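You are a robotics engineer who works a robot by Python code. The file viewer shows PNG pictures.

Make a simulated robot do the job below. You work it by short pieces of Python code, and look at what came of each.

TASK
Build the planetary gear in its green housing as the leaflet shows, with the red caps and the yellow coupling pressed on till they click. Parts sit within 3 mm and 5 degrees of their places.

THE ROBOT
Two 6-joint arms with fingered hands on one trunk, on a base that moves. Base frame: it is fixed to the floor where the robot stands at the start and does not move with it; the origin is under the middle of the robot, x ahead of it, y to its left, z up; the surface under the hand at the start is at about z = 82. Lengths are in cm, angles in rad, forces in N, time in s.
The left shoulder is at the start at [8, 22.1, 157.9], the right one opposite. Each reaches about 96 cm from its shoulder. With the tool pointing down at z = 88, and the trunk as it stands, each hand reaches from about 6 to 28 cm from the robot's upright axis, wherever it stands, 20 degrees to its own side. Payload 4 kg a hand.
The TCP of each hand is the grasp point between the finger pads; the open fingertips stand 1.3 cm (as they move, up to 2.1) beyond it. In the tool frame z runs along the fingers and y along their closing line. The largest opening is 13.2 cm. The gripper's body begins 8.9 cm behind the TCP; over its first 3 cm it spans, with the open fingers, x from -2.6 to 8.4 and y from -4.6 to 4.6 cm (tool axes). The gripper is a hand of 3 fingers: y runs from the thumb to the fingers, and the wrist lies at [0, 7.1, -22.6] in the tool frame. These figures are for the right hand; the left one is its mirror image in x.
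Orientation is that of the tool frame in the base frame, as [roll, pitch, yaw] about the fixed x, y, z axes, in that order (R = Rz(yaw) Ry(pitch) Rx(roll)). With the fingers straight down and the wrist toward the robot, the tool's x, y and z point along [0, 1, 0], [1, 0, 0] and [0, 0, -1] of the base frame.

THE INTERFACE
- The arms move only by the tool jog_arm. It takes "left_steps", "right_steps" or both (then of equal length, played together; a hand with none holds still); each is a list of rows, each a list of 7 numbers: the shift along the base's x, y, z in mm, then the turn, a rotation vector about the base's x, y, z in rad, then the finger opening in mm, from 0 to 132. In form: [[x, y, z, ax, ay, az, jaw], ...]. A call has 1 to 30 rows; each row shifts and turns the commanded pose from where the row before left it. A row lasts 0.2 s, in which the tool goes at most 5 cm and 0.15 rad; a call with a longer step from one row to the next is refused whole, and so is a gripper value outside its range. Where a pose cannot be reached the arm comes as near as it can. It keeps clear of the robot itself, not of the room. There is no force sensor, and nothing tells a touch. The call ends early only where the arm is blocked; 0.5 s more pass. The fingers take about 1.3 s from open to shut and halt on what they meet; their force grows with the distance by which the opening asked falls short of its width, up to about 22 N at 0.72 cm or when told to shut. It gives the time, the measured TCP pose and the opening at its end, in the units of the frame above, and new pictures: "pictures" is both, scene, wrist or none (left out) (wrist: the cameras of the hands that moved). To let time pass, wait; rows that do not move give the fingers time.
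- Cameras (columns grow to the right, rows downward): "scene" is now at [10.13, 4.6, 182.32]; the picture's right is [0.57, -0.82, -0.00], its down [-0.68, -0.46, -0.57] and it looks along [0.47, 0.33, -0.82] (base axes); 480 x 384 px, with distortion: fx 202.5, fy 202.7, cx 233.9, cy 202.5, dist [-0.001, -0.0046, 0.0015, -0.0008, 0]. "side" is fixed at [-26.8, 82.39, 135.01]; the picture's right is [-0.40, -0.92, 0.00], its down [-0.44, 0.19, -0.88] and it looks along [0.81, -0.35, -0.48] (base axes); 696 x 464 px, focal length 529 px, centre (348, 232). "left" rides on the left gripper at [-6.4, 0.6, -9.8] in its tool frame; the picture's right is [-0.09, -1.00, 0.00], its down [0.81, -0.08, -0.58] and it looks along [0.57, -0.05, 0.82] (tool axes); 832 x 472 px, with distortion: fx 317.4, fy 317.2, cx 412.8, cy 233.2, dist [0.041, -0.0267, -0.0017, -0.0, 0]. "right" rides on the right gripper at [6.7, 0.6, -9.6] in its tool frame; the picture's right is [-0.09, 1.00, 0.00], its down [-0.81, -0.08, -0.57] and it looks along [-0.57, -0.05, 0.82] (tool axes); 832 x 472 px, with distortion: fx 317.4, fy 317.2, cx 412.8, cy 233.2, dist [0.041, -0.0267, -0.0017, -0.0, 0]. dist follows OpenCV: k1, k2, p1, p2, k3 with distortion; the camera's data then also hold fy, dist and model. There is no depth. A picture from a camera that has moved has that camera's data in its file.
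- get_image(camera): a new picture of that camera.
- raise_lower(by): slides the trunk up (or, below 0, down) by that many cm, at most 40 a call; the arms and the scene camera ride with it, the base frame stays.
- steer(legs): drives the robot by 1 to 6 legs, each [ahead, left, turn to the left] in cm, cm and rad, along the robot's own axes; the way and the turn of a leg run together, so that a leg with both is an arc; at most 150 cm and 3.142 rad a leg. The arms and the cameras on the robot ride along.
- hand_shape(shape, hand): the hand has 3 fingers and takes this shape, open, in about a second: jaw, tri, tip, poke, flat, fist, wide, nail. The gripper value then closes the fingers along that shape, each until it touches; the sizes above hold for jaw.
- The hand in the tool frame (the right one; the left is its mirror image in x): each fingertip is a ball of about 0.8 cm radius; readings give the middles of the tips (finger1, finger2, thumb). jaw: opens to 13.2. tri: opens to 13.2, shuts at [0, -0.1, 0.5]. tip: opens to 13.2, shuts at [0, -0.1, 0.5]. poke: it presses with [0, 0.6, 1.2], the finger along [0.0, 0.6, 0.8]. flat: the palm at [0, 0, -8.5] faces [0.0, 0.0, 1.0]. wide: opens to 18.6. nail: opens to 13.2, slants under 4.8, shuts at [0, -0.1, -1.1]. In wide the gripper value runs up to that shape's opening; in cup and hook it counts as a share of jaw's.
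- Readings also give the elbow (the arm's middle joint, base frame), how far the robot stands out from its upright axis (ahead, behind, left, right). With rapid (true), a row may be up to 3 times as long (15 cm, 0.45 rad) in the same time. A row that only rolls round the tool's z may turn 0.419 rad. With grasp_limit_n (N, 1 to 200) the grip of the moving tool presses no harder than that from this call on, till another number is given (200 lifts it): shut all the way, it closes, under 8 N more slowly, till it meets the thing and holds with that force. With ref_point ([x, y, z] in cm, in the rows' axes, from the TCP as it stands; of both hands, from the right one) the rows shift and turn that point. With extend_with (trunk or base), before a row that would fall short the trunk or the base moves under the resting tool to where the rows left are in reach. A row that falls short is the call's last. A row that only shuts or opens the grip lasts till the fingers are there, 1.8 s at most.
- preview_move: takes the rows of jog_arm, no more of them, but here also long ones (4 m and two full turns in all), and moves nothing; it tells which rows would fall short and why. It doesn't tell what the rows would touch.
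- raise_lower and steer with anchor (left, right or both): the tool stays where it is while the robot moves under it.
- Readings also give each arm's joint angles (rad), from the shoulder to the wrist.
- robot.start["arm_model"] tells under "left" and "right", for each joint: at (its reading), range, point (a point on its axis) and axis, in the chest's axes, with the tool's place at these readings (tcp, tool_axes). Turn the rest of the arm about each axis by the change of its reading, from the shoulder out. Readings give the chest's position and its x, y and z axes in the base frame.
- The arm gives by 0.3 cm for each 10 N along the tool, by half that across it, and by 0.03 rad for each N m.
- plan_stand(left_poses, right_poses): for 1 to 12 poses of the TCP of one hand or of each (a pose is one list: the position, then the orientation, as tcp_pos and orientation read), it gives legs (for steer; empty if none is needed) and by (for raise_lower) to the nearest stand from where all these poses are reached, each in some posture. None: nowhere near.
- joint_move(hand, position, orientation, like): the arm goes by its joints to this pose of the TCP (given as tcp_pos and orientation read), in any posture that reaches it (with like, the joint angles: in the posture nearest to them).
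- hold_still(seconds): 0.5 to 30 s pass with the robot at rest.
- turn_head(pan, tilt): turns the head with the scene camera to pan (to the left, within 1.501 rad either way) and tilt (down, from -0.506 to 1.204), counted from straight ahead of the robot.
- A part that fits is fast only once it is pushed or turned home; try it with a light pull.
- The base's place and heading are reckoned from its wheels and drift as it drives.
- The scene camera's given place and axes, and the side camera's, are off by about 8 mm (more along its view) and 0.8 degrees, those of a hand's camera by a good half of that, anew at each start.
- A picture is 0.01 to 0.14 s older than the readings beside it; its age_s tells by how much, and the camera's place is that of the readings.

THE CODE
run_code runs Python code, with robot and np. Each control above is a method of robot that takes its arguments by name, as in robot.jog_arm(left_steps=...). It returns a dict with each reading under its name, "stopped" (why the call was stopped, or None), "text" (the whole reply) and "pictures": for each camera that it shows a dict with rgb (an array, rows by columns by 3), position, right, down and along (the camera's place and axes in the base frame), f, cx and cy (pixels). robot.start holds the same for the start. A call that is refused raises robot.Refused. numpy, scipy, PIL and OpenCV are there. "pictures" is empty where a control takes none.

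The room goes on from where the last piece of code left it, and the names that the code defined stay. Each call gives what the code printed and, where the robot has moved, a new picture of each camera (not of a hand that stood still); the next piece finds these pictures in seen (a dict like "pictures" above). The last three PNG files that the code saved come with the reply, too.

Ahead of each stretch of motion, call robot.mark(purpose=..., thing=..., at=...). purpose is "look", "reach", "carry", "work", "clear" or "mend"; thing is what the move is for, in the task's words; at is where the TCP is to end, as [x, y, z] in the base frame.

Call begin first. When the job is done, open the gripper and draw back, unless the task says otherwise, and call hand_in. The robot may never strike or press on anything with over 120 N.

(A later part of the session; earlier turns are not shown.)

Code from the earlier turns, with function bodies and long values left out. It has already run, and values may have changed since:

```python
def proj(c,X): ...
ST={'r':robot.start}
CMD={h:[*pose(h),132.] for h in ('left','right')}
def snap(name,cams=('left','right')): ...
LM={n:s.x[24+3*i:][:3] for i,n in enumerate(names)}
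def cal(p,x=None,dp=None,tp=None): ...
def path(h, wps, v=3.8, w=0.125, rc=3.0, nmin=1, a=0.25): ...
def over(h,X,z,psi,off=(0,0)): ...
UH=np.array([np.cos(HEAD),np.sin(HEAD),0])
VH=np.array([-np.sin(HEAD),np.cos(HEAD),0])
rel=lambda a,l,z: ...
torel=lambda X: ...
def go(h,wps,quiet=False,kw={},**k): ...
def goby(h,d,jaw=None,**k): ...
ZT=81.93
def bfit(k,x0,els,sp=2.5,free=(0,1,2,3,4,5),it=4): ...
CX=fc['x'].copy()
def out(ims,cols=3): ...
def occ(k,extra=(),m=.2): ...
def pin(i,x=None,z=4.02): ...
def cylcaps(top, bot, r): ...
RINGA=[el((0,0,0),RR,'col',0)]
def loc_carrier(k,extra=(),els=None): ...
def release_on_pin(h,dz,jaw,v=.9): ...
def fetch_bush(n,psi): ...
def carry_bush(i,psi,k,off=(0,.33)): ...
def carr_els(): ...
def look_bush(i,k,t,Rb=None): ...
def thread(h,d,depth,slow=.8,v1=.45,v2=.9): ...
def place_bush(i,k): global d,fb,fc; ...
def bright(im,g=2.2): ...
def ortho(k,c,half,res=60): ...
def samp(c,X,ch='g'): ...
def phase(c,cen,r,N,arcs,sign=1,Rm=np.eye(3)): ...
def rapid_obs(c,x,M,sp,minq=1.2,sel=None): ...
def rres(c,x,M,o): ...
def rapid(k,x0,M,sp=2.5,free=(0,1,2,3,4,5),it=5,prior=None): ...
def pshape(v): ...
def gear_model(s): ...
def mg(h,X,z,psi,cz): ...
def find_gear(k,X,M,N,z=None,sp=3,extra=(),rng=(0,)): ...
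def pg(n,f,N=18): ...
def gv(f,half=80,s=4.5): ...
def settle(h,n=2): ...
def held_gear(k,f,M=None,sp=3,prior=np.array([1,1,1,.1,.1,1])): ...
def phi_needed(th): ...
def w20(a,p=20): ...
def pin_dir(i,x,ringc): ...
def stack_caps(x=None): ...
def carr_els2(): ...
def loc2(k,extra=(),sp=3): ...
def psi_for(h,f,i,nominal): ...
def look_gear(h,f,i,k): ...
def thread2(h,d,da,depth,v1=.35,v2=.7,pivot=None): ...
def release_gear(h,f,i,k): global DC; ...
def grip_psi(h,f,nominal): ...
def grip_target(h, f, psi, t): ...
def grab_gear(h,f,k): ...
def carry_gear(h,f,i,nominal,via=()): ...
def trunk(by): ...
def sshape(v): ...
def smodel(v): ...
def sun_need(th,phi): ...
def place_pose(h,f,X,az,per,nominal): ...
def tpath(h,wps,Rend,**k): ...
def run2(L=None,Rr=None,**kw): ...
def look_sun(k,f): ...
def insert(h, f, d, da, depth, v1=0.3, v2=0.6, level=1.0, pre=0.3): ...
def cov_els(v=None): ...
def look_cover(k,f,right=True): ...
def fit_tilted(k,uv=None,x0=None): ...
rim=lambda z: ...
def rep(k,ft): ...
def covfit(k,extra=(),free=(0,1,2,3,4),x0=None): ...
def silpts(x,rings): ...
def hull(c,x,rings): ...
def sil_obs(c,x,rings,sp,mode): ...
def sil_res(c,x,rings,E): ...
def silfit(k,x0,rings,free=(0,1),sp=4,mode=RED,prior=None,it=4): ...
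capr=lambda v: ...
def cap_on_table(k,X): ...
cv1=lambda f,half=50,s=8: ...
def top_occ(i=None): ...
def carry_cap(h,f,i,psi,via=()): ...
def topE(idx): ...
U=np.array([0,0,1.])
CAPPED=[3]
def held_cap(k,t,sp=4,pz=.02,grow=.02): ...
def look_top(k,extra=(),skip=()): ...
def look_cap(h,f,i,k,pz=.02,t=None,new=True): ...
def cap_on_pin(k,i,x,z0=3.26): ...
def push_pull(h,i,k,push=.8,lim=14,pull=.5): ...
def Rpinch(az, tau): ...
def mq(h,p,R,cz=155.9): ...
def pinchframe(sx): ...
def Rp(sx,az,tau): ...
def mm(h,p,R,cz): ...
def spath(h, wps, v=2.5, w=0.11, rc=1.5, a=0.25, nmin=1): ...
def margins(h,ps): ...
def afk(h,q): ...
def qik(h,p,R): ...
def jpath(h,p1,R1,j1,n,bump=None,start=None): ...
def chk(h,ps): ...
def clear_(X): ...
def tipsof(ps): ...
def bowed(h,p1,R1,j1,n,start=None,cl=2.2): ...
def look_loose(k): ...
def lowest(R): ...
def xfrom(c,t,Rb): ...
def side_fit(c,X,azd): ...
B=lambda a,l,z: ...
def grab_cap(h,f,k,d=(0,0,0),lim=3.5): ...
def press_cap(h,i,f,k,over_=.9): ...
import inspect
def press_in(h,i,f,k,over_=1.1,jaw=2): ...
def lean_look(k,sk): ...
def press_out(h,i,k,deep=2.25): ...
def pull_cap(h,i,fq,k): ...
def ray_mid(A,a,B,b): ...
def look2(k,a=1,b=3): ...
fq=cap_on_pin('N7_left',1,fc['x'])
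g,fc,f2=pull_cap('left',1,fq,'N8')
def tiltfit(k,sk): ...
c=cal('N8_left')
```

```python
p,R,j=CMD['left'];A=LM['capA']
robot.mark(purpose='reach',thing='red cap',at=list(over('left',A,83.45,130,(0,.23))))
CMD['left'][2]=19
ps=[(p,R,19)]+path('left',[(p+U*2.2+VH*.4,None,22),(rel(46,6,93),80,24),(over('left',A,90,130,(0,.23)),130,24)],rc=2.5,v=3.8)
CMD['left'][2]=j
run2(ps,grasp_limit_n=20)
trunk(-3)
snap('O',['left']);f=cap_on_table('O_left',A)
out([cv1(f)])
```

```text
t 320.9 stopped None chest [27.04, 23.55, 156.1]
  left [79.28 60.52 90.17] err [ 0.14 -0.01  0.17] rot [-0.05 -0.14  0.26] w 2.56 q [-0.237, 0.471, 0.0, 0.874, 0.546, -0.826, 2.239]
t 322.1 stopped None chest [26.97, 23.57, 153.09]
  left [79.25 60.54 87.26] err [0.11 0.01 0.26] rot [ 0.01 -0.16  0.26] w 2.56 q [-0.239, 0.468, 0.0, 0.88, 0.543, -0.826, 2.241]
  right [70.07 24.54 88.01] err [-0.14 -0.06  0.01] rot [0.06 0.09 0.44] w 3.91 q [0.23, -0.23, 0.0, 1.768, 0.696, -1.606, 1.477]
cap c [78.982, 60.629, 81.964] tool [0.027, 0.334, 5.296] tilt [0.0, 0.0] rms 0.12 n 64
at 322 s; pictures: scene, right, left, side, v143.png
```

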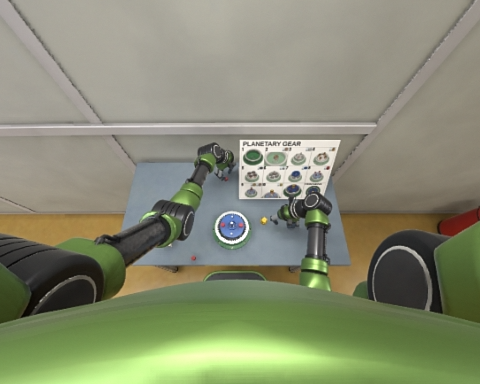

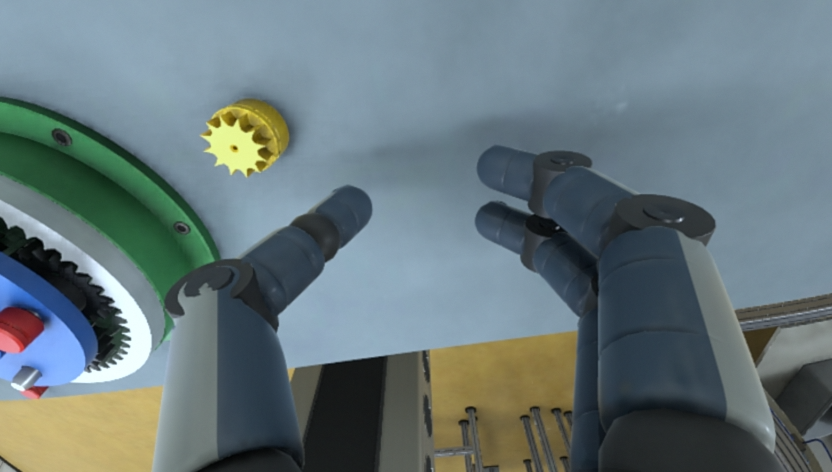

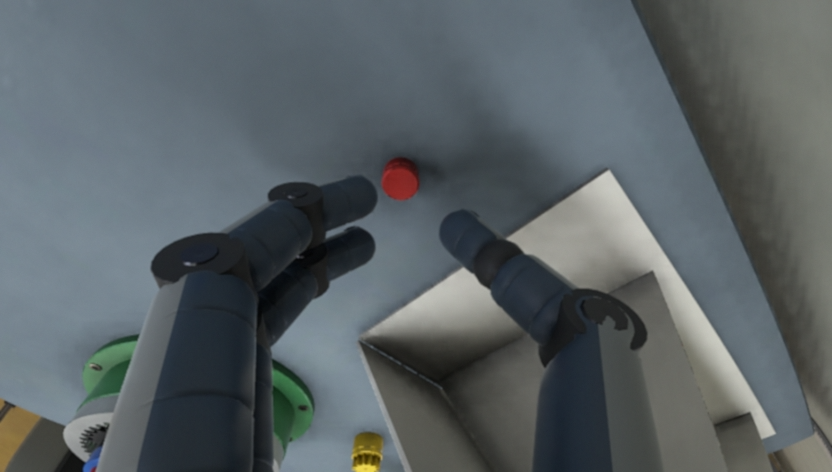

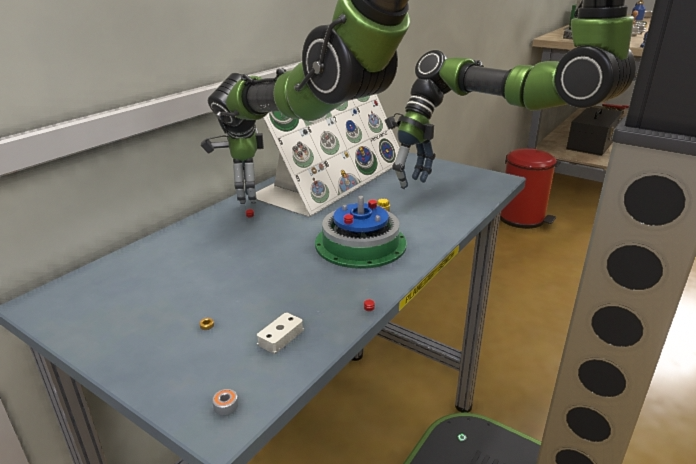

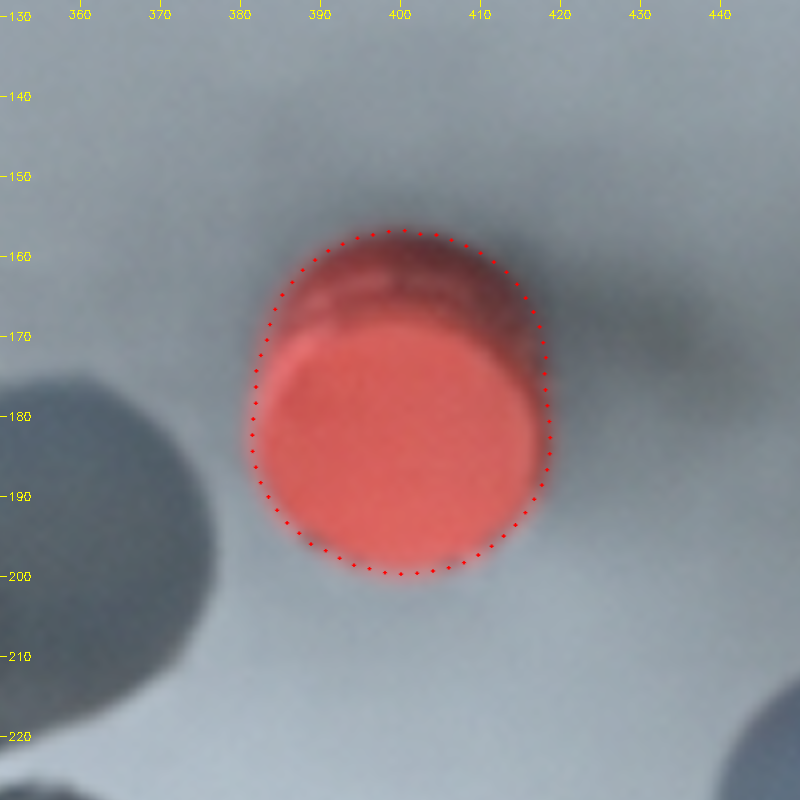

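```python
tg=grip_target('left',f,130,[.08,.25,1.55]);print(tg)
go('left',[(tg,130,22)],v=1.1)
snap('O1',['left']);f=cap_on_table('O1_left',A);print(ST['r']['left_fingertips'])
out([cv1(f)])
```

```text
[79.1  60.61 83.25]
t 323.4 stopped None chest [26.95, 23.54, 153.09]
  left [79.05 60.63 83.51] err [-0.05  0.02  0.26] rot [ 0.01 -0.16  0.26] w 2.24 q [-0.236, 0.546, 0.0, 0.627, 0.649, -0.682, 2.096]
cap c [78.828, 60.621, 81.932] tool [0.138, 0.199, 1.563] tilt [0.0, 0.0] rms 0.31 n 68
[[-1.22, 1.95, 0.53], [1.2, 1.9, 0.53], [-0.07, -2.05, 0.37]]
at 323 s; pictures: scene, left, side, v144.png
```

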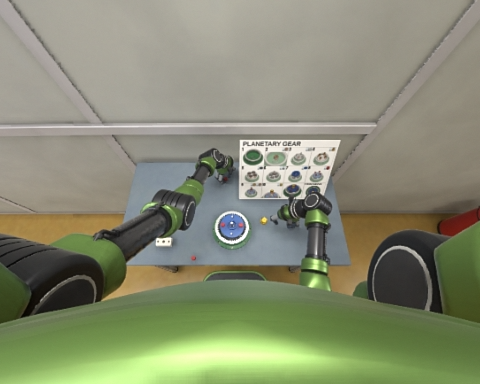

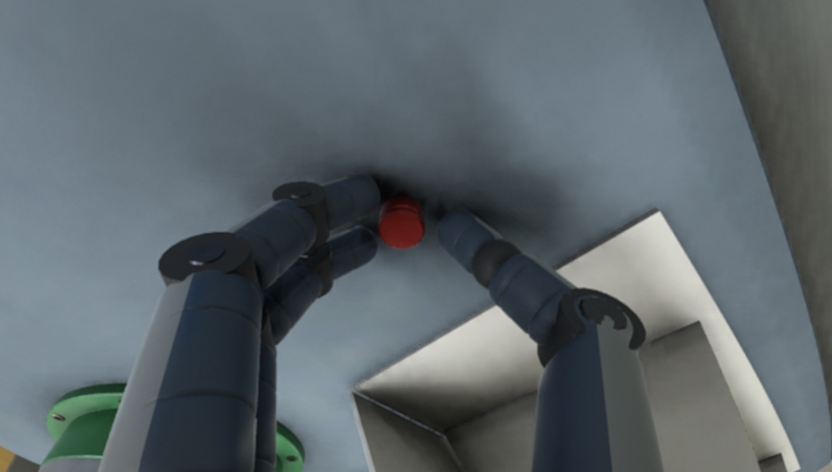

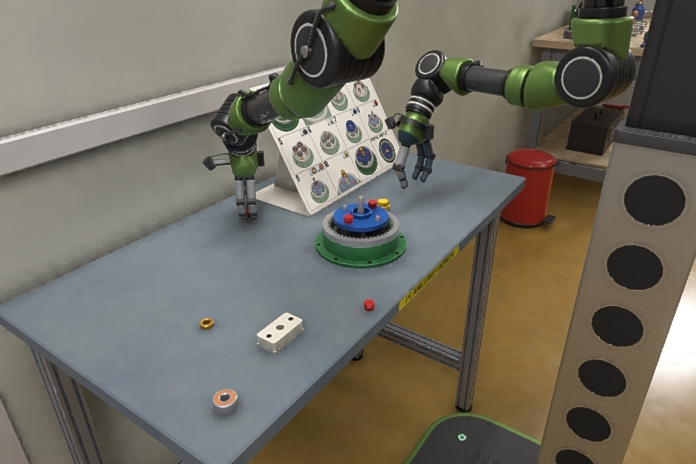

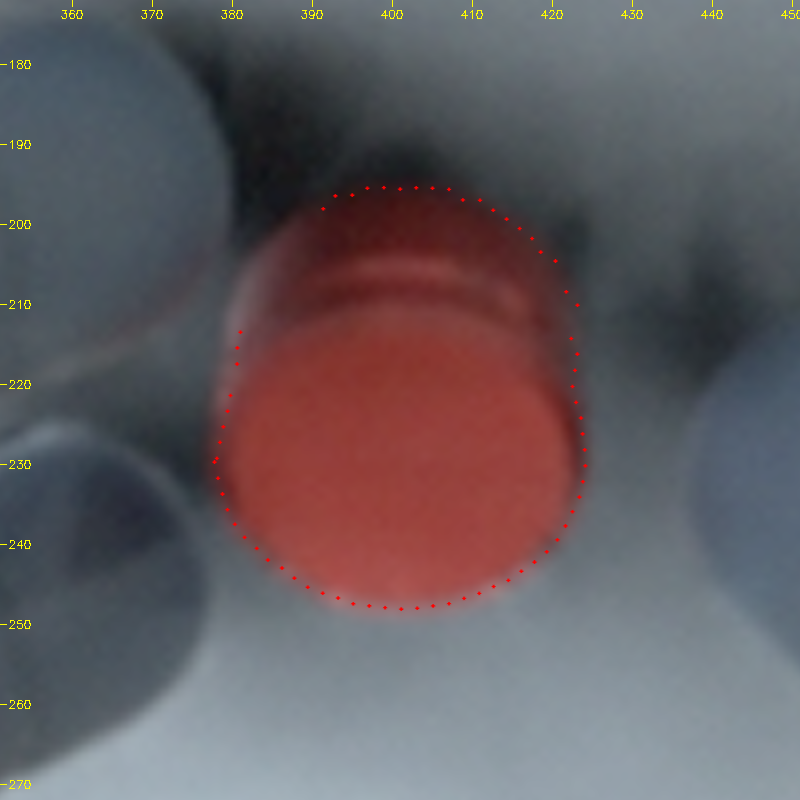

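```python
f,ok=grab_cap('left',f,'O2')
if ok or (np.abs(f['t']-[.12,.25,1.55]).max()<.2 and f['rms']<.8):
    carry_cap('left',f,0,87,via=[(rel(50,4,92.4),110,None)])
    f,g,fc,d=look_cap('left',f,0,'O3')
```

```text
tips [[-1.19, 1.07, 0.5], [1.18, 1.25, 0.45], [-0.02, -1.42, 0.34]]
t 326.8 stopped None chest [27.0, 23.58, 153.08]
  left [79.24 60.56 84.63] err [ 0.14 -0.05  0.18] rot [ 0.01 -0.16  0.26] w 0.74 q [-0.237, 0.517, 0.0, 0.717, 0.607, -0.731, 2.15]
[[-1.2, 1.06, 0.57], [1.19, 1.2, 0.47], [-0.02, -1.42, 0.34]]
held cap c [78.992, 60.507, 82.926] tool [0.228, 0.167, 1.703] tilt [-0.5, 0.2] rms 0.45 n 50
t 329.5 stopped None chest [26.84, 23.63, 152.9]
  left [60.98 45.14 91.96] err [-0.05 -0.23  0.41] rot [ 0.08 -0.08  0.11] w 0.71 q [-0.412, -0.063, 0.0, 1.724, 0.653, -1.412, 1.904]
[[-1.2, 1.06, 0.57], [1.19, 1.2, 0.47], [-0.02, -1.42, 0.34]]
held cap c [60.749, 45.236, 90.231] tool [0.23, 0.13, 1.73] tilt [-0.4, 0.1] rms 0.46 n 49
carrier [ 0.1  -0.1  -1.39] yaw -2.74 {} cover [0. 0.] ring [57.05 43.4  86.74]
pin top - cap bottom [-0.09 -0.02 -0.86] tilt base [0.31 0.23]
at 329 s; pictures: scene, left, side, v145.png
```

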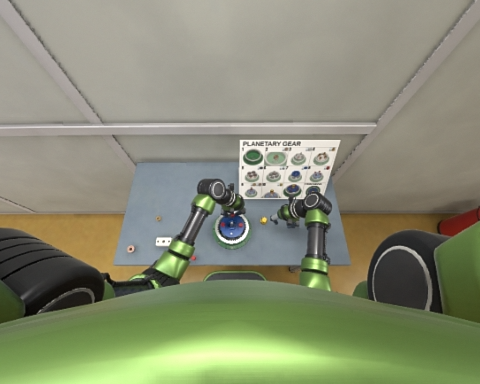

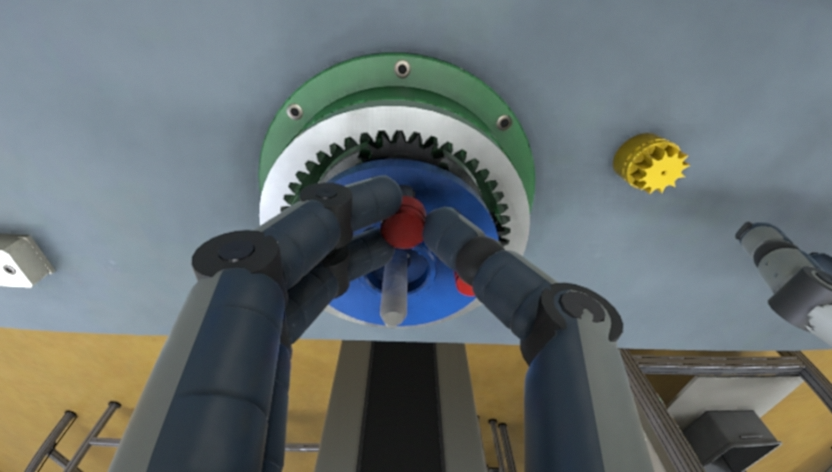

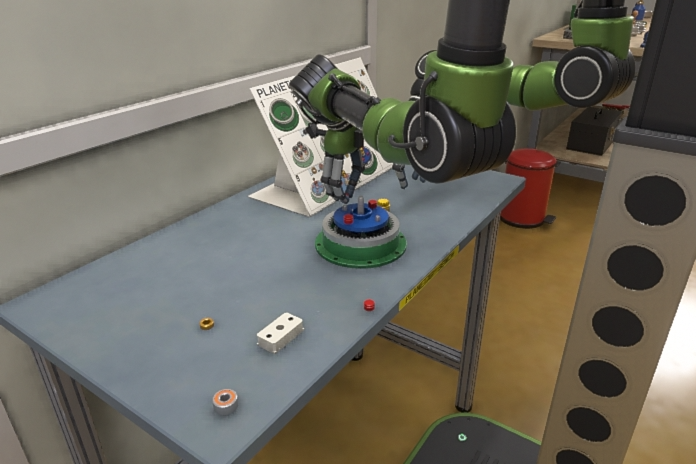

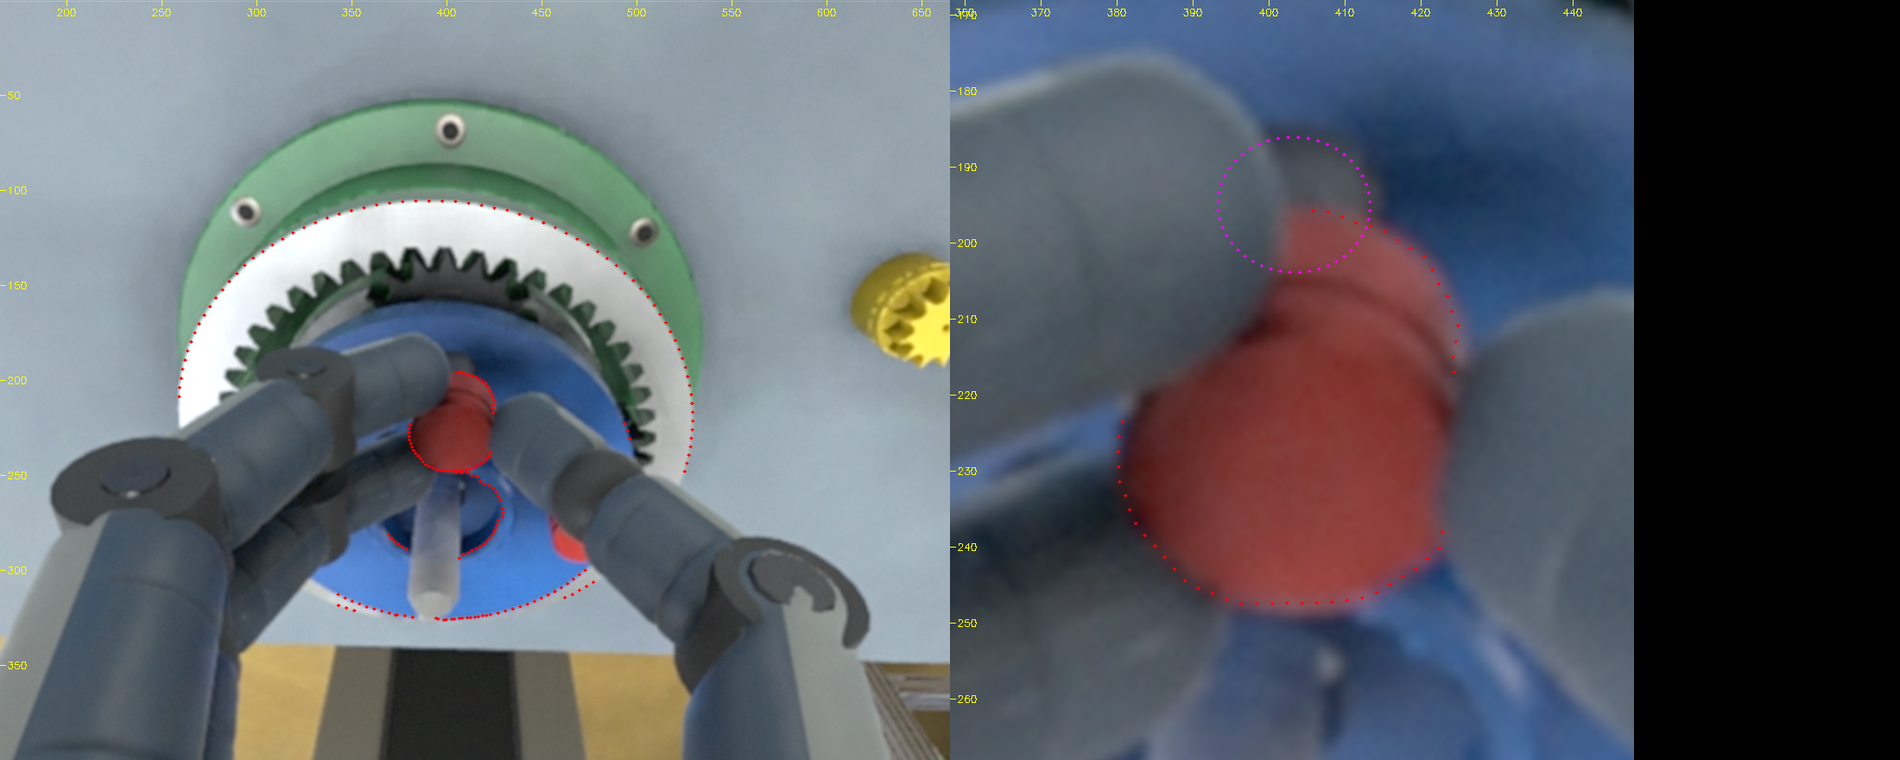

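```python
goby('left',[-.06,-.04,-.8],v=.45)
f,g,fc,d=look_cap('left',f,0,'O4',t=np.array([.15,.16,1.6]),pz=.004)
```

```text
t 330.3 stopped None chest [26.83, 23.63, 152.9]
  left [60.84 45.16 91.15] err [-0.13 -0.17  0.4 ] rot [-0.05 -0.09  0.17] w 0.71 q [-0.412, -0.065, 0.0, 1.703, 0.656, -1.393, 1.89]
held cap c [60.718, 45.347, 89.51] tool [0.153, 0.143, 1.6] tilt [-1.7, 0.9] rms 0.96 n 37
carrier [ 0.1  -0.09 -1.39] yaw -2.74 {} cover [ 0. -0.] ring [57.1  43.48 86.72]
pin top - cap bottom [-0.01 -0.04 -0.16] tilt base [1.03 1.59]
at 330 s; pictures: scene, left, side, v146.png
```

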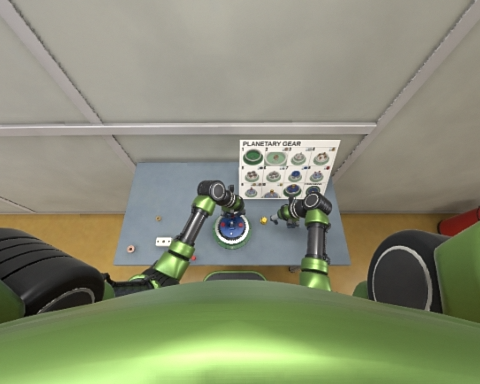

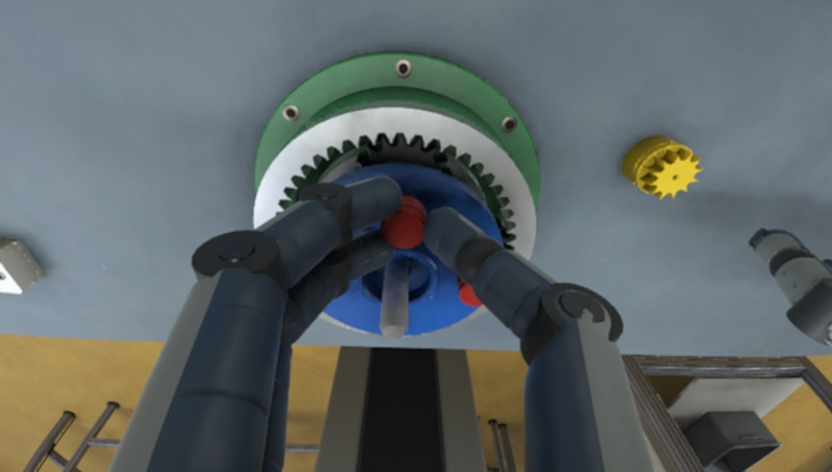

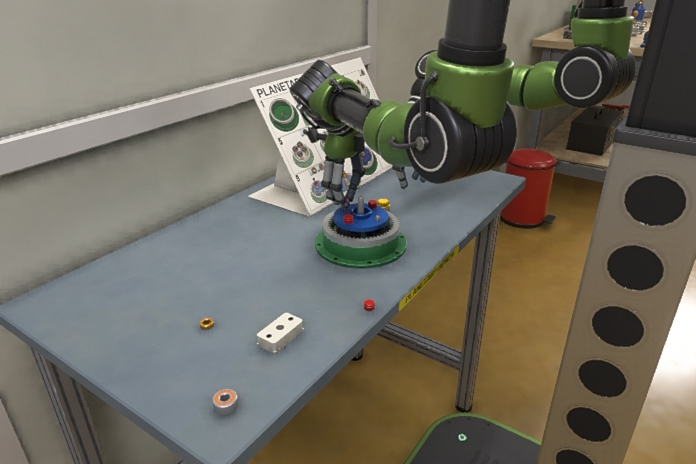

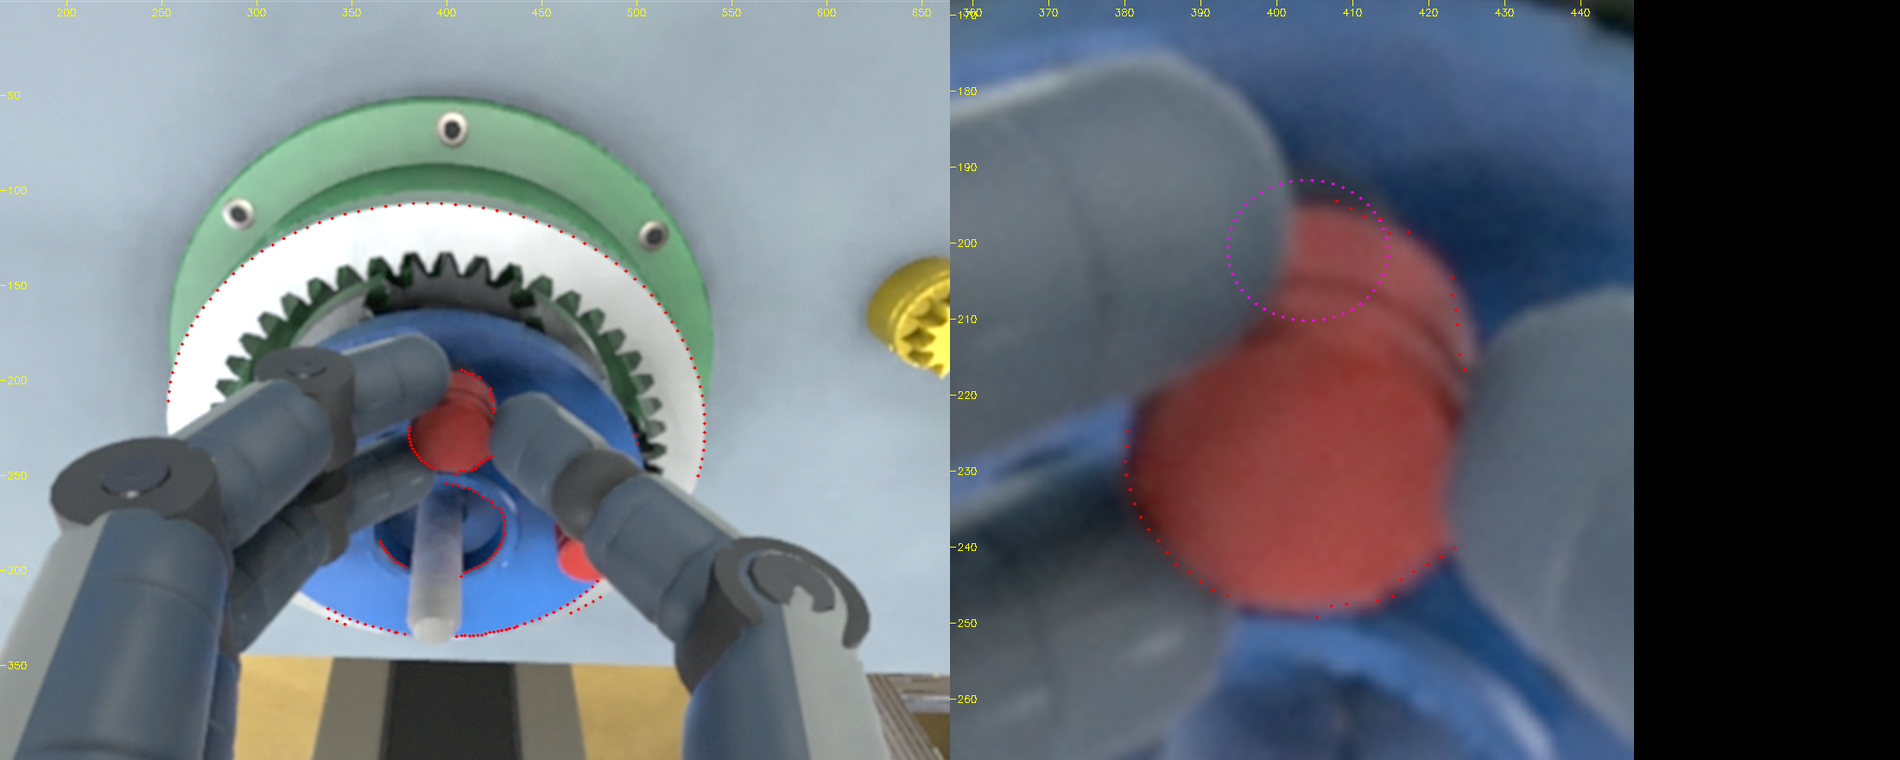

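```python
goby('left',[0,0,-.9],v=.28)
f,g,fc,d=look_cap('left',f,0,'O5',t=np.array([.15,.16,1.6]),pz=.004);print(ST['r']['left_fingertips'])
```

```text
t 331.4 stopped None chest [26.79, 23.61, 152.91]
  left [60.88 45.31 90.13] err [-0.09 -0.02  0.28] rot [-0.05 -0.09  0.17] w 0.66 q [-0.41, -0.061, 0.0, 1.67, 0.66, -1.372, 1.873]
held cap c [60.67, 45.405, 88.532] tool [0.215, 0.114, 1.6] tilt [0.5, 0.3] rms 1.03 n 30
carrier [ 0.12 -0.04 -1.39] yaw -2.86 {3: [-0.01, 0.01]} cover [ 0.01 -0.02] ring [57.01 43.53 86.68]
pin top - cap bottom [-0.03 -0.01  0.78] tilt base [-0.62  0.05]
[[-1.2, 1.06, 0.57], [1.19, 1.2, 0.47], [-0.02, -1.42, 0.34]]
at 331 s; pictures: scene, left, side, v147.png
```

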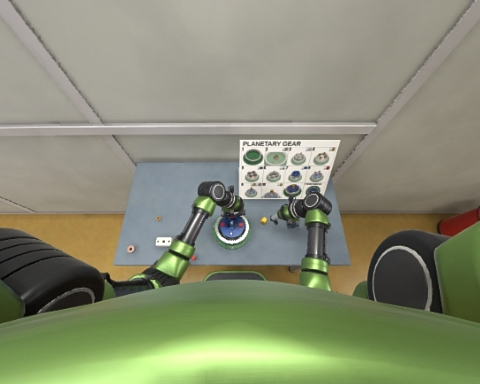

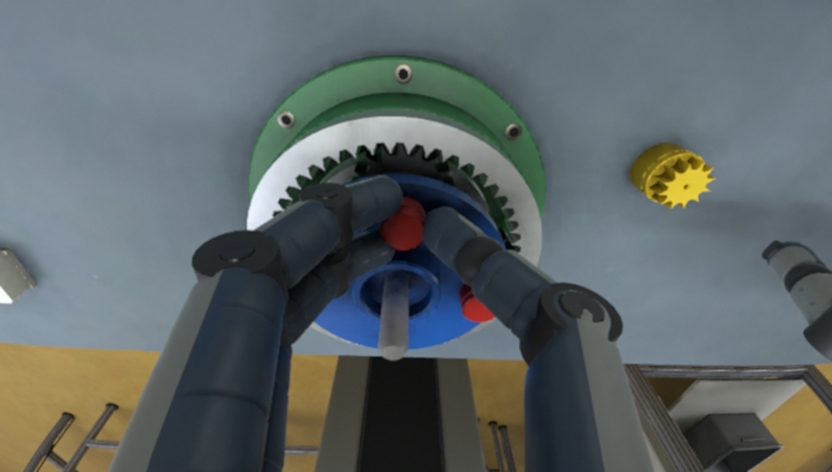

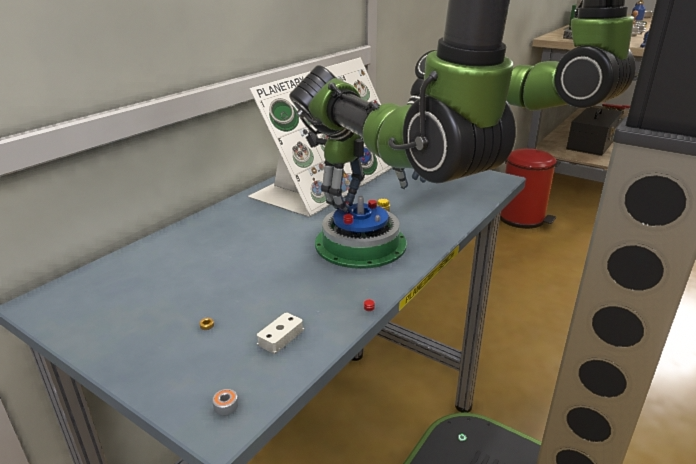

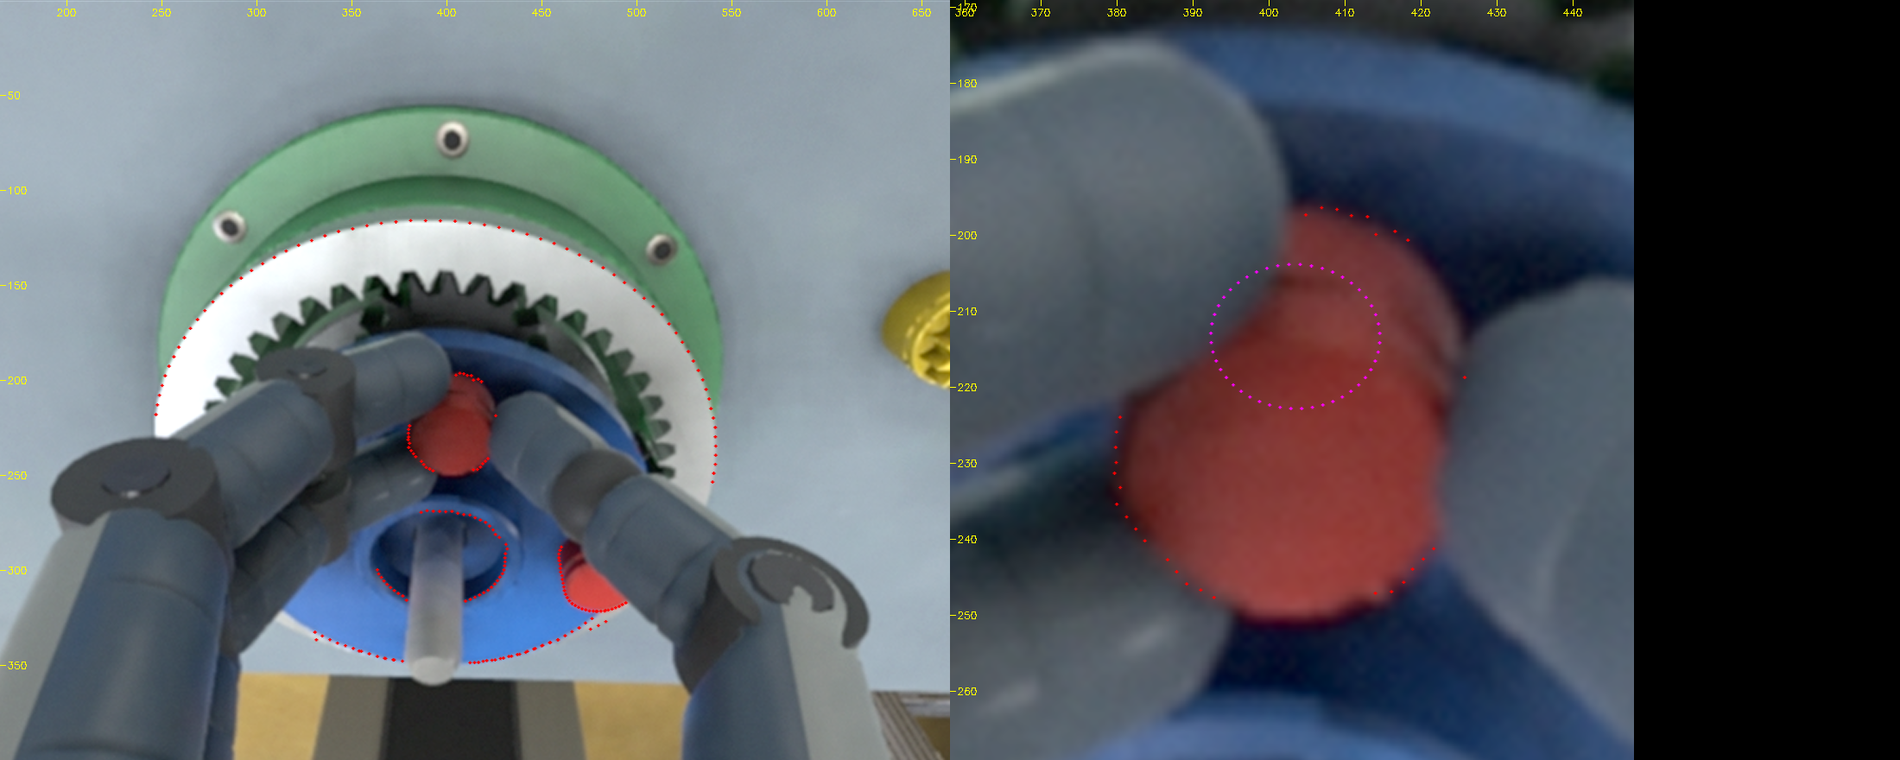

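```python
p,R,j=CMD['left'];Cc=LM['capC'];PG0=(p.copy(),R.copy())
robot.mark(purpose='reach',thing='red cap',at=list(over('left',Cc,83.45,70,(0,.23))))
CMD['left'][2]=19
ps=[(p,R,19)]+path('left',[(p+U*2.6,None,22),(rel(39,9,92.6),82,24),(over('left',Cc,89.5,70,(.1,.25))+UH*1.5-VH*1,70,24),(over('left',Cc,86.8,70,(.1,.25)),70,24)],rc=2.0,v=3.6)
CMD['left'][2]=j
run2(ps)
snap('P',['left']);f=cap_on_table('P_left',Cc)
out([cv1(f)])
```

```text
t 335.4 stopped None chest [26.68, 23.43, 152.96]
  left [37.51 51.04 87.08] err [0.13 0.   0.28] rot [-0.3   0.17  0.04] w 2.35 q [0.134, -0.513, 0.0, 1.937, 0.618, -1.759, 1.1]
cap c [37.088, 51.429, 81.961] tool [0.312, 0.44, 5.068] tilt [0.0, 0.0] rms 0.18 n 65
at 335 s; pictures: scene, left, side, v148.png
```

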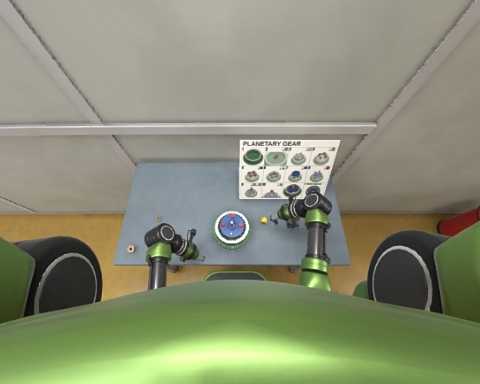

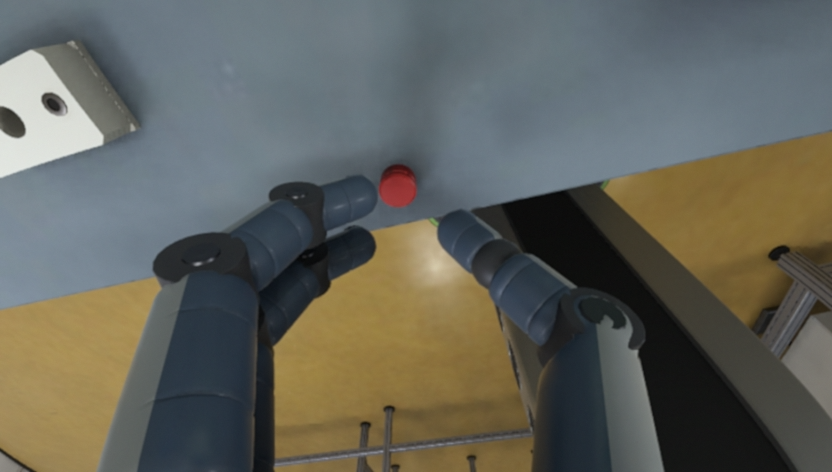

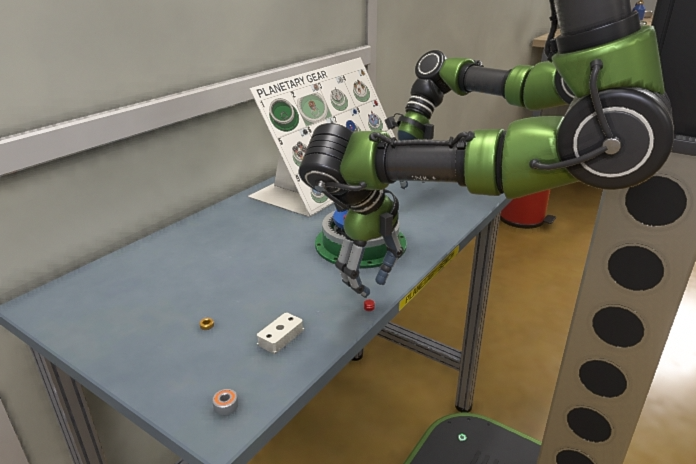

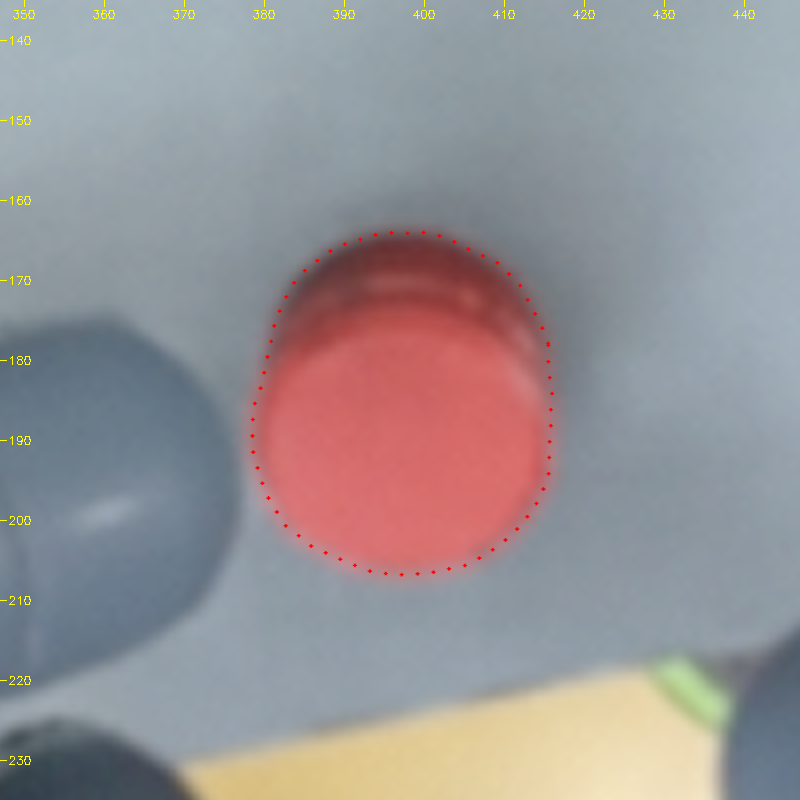

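```python
tg=grip_target('left',f,70,[.1,.25,1.52]);print(tg)
go('left',[(tg,70,22)],v=1.1)
snap('P1',['left']);f=cap_on_table('P1_left',Cc);print(ST['r']['left_fingertips'])
out([cv1(f)])
```

```text
[37.12 51.16 83.25]
t 336.7 stopped None chest [26.67, 23.43, 152.97]
  left [37.15 51.16 83.51] err [ 0.03 -0.    0.26] rot [-0.3   0.17  0.04] w 2.31 q [0.155, -0.485, 0.0, 1.813, 0.602, -1.693, 1.026]
cap c [37.055, 51.305, 82.015] tool [0.132, 0.117, 1.543] tilt [0.0, 0.0] rms 0.20 n 70
[[-1.27, 1.92, 0.51], [1.22, 1.93, 0.51], [-0.02, -2.02, 0.37]]
at 337 s; pictures: scene, left, side, v149.png
```

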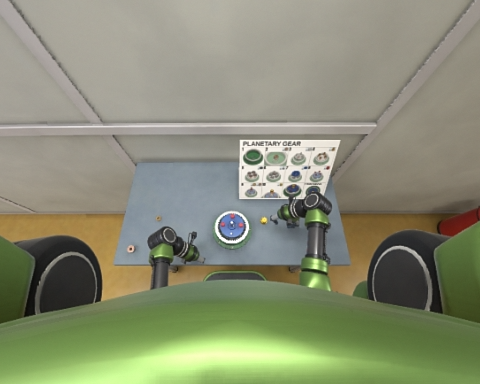

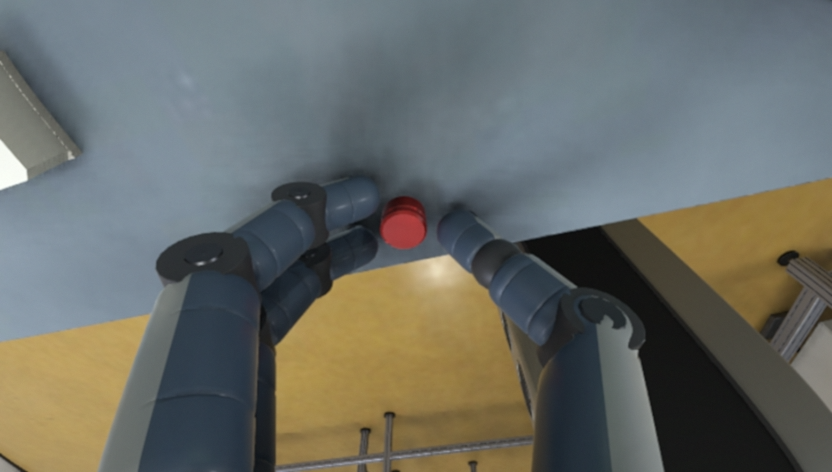

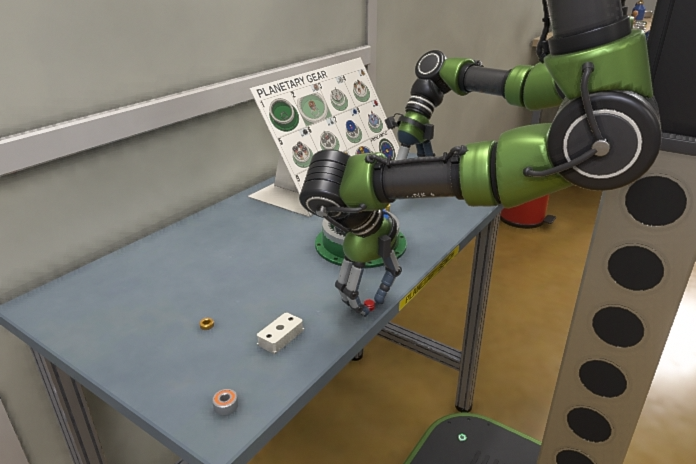

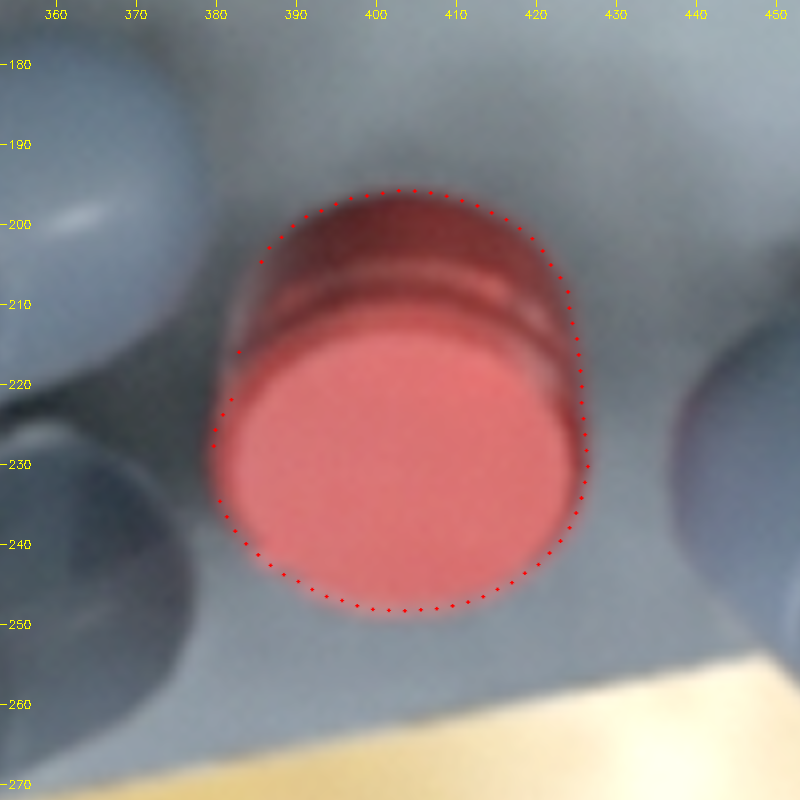

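```python
f,ok=grab_cap('left',f,'P2')
CAPPED[:]=[3,1,0]
if ok or (np.abs(f['t']-[.14,.22,1.58]).max()<.2 and f['rms']<.9):
    f['t'][2]=min(f['t'][2],1.58)
    carry_cap('left',f,2,87)
    f,g,fc,d=look_cap('left',f,2,'P3',pz=.008)
```

```text
tips [[-1.2, 1.24, 0.6], [1.25, 1.09, 0.54], [0.01, -1.49, 0.43]]
t 339.3 stopped None chest [26.67, 23.43, 152.96]
  left [37.2  51.07 84.71] err [ 0.08 -0.09  0.26] rot [-0.3   0.17  0.04] w 0.94 q [0.15, -0.497, 0.0, 1.857, 0.607, -1.716, 1.049]
[[-1.2, 1.24, 0.6], [1.25, 1.09, 0.54], [0.01, -1.49, 0.43]]
held cap c [37.18, 51.288, 83.113] tool [0.101, 0.12, 1.584] tilt [0.6, -0.6] rms 0.60 n 55
t 341.7 stopped None chest [26.7, 23.44, 152.97]
  left [54.01 41.54 91.46] err [0.14 0.02 0.03] rot [-0.05 -0.09 -0.17] w 0.93 q [-0.506, -0.257, 0.0, 1.892, 0.639, -1.337, 1.962]
[[-1.2, 1.24, 0.6], [1.25, 1.09, 0.54], [0.02, -1.43, 0.42]]
held cap c [53.93, 41.679, 89.944] tool [0.068, 0.133, 1.589] tilt [-0.5, 0.4] rms 0.58 n 48
carrier [ 0.11 -0.01 -1.39] yaw -3.03 {0: [0.01, -0.01], 1: [-0.02, 0.01], 3: [-0.0, 0.01]} cover [ 0.02 -0.01] ring [57.16 43.56 86.72]
pin top - cap bottom [-0.18 -0.03 -0.59] tilt base [0.21 0.6 ]
at 342 s; pictures: scene, left, side, v150.png
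```

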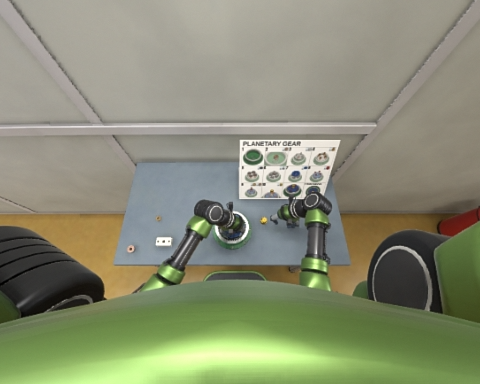

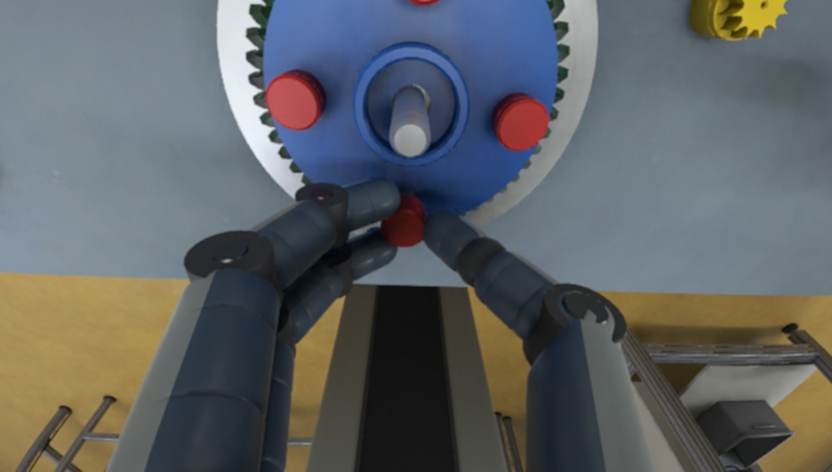

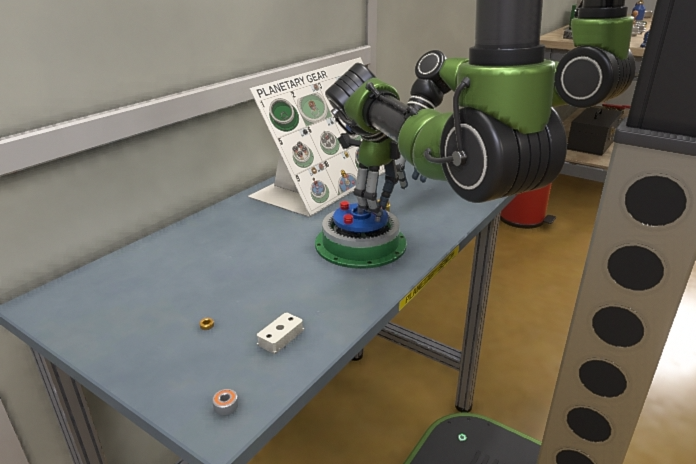

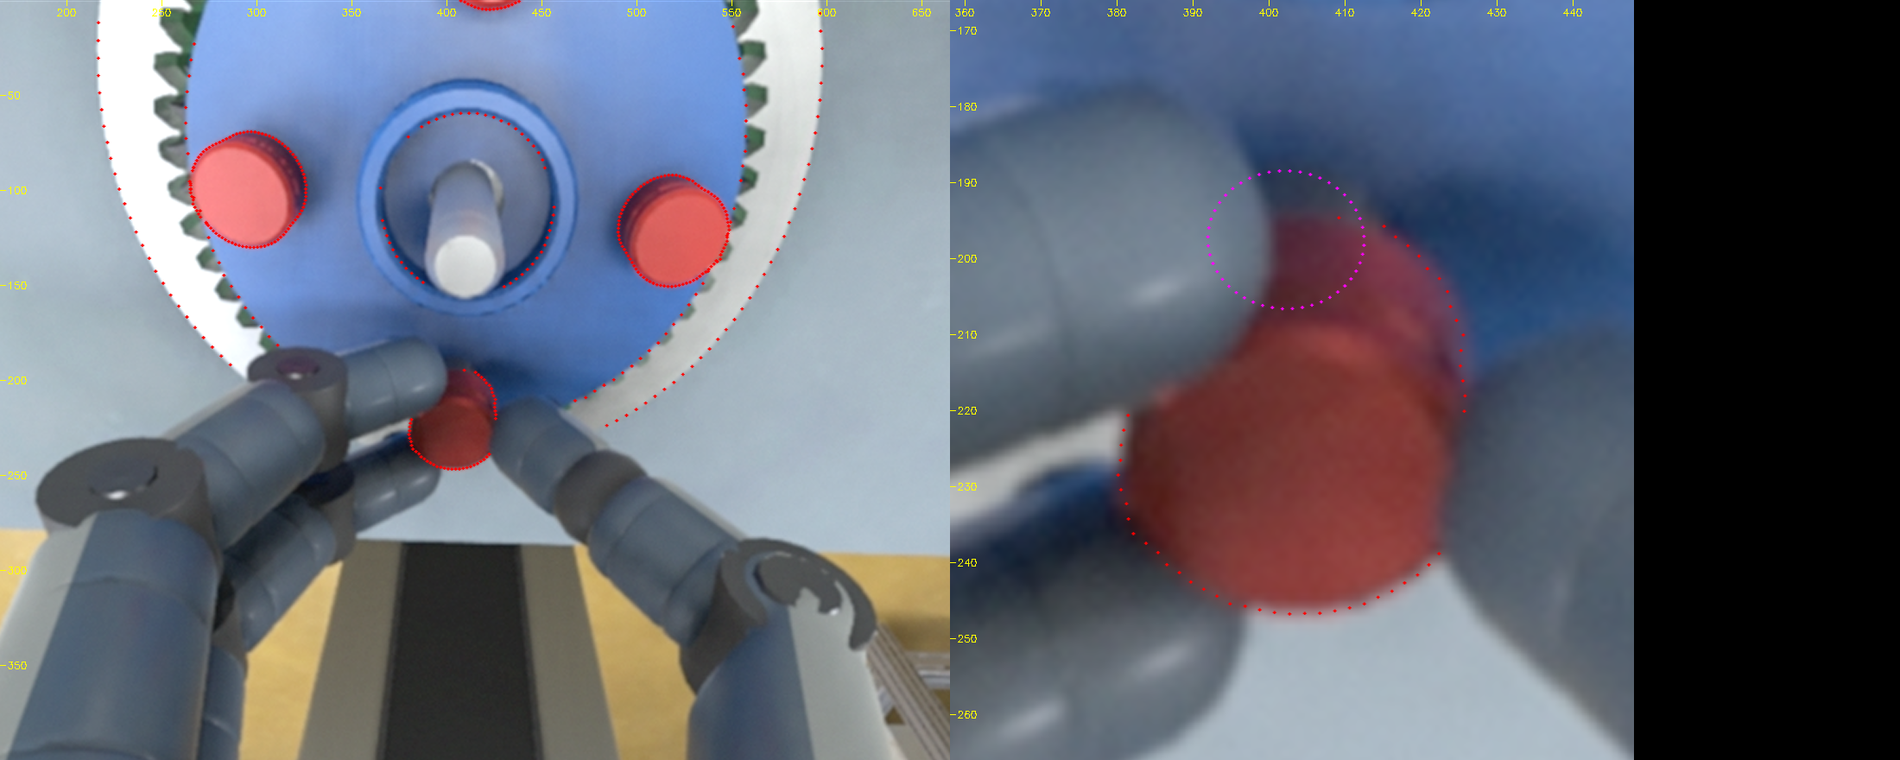

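```python
goby('left',[-.15,-.05,-.5],v=.3)
f,g,fc,d=look_cap('left',f,2,'P4',pz=.008)
```

```text
t 342.6 stopped None chest [26.95, 23.46, 152.96]
  left [53.67 41.58 91.18] err [-0.05  0.11  0.25] rot [-0.15 -0.15 -0.17] w 0.93 q [-0.508, -0.262, 0.0, 1.887, 0.641, -1.328, 1.955]
held cap c [53.569, 41.678, 89.646] tool [0.088, 0.15, 1.6] tilt [-1.2, 1.3] rms 0.66 n 48
carrier [ 0.12  0.01 -1.39] yaw -2.98 {1: [-0.01, 0.0], 3: [-0.01, 0.0]} cover [ 0.03 -0.01] ring [57.   43.57 86.81]
pin top - cap bottom [ 0.04  0.   -0.21] tilt base [0.44 1.75]
at 343 s; pictures: scene, left, side, v151.png
```

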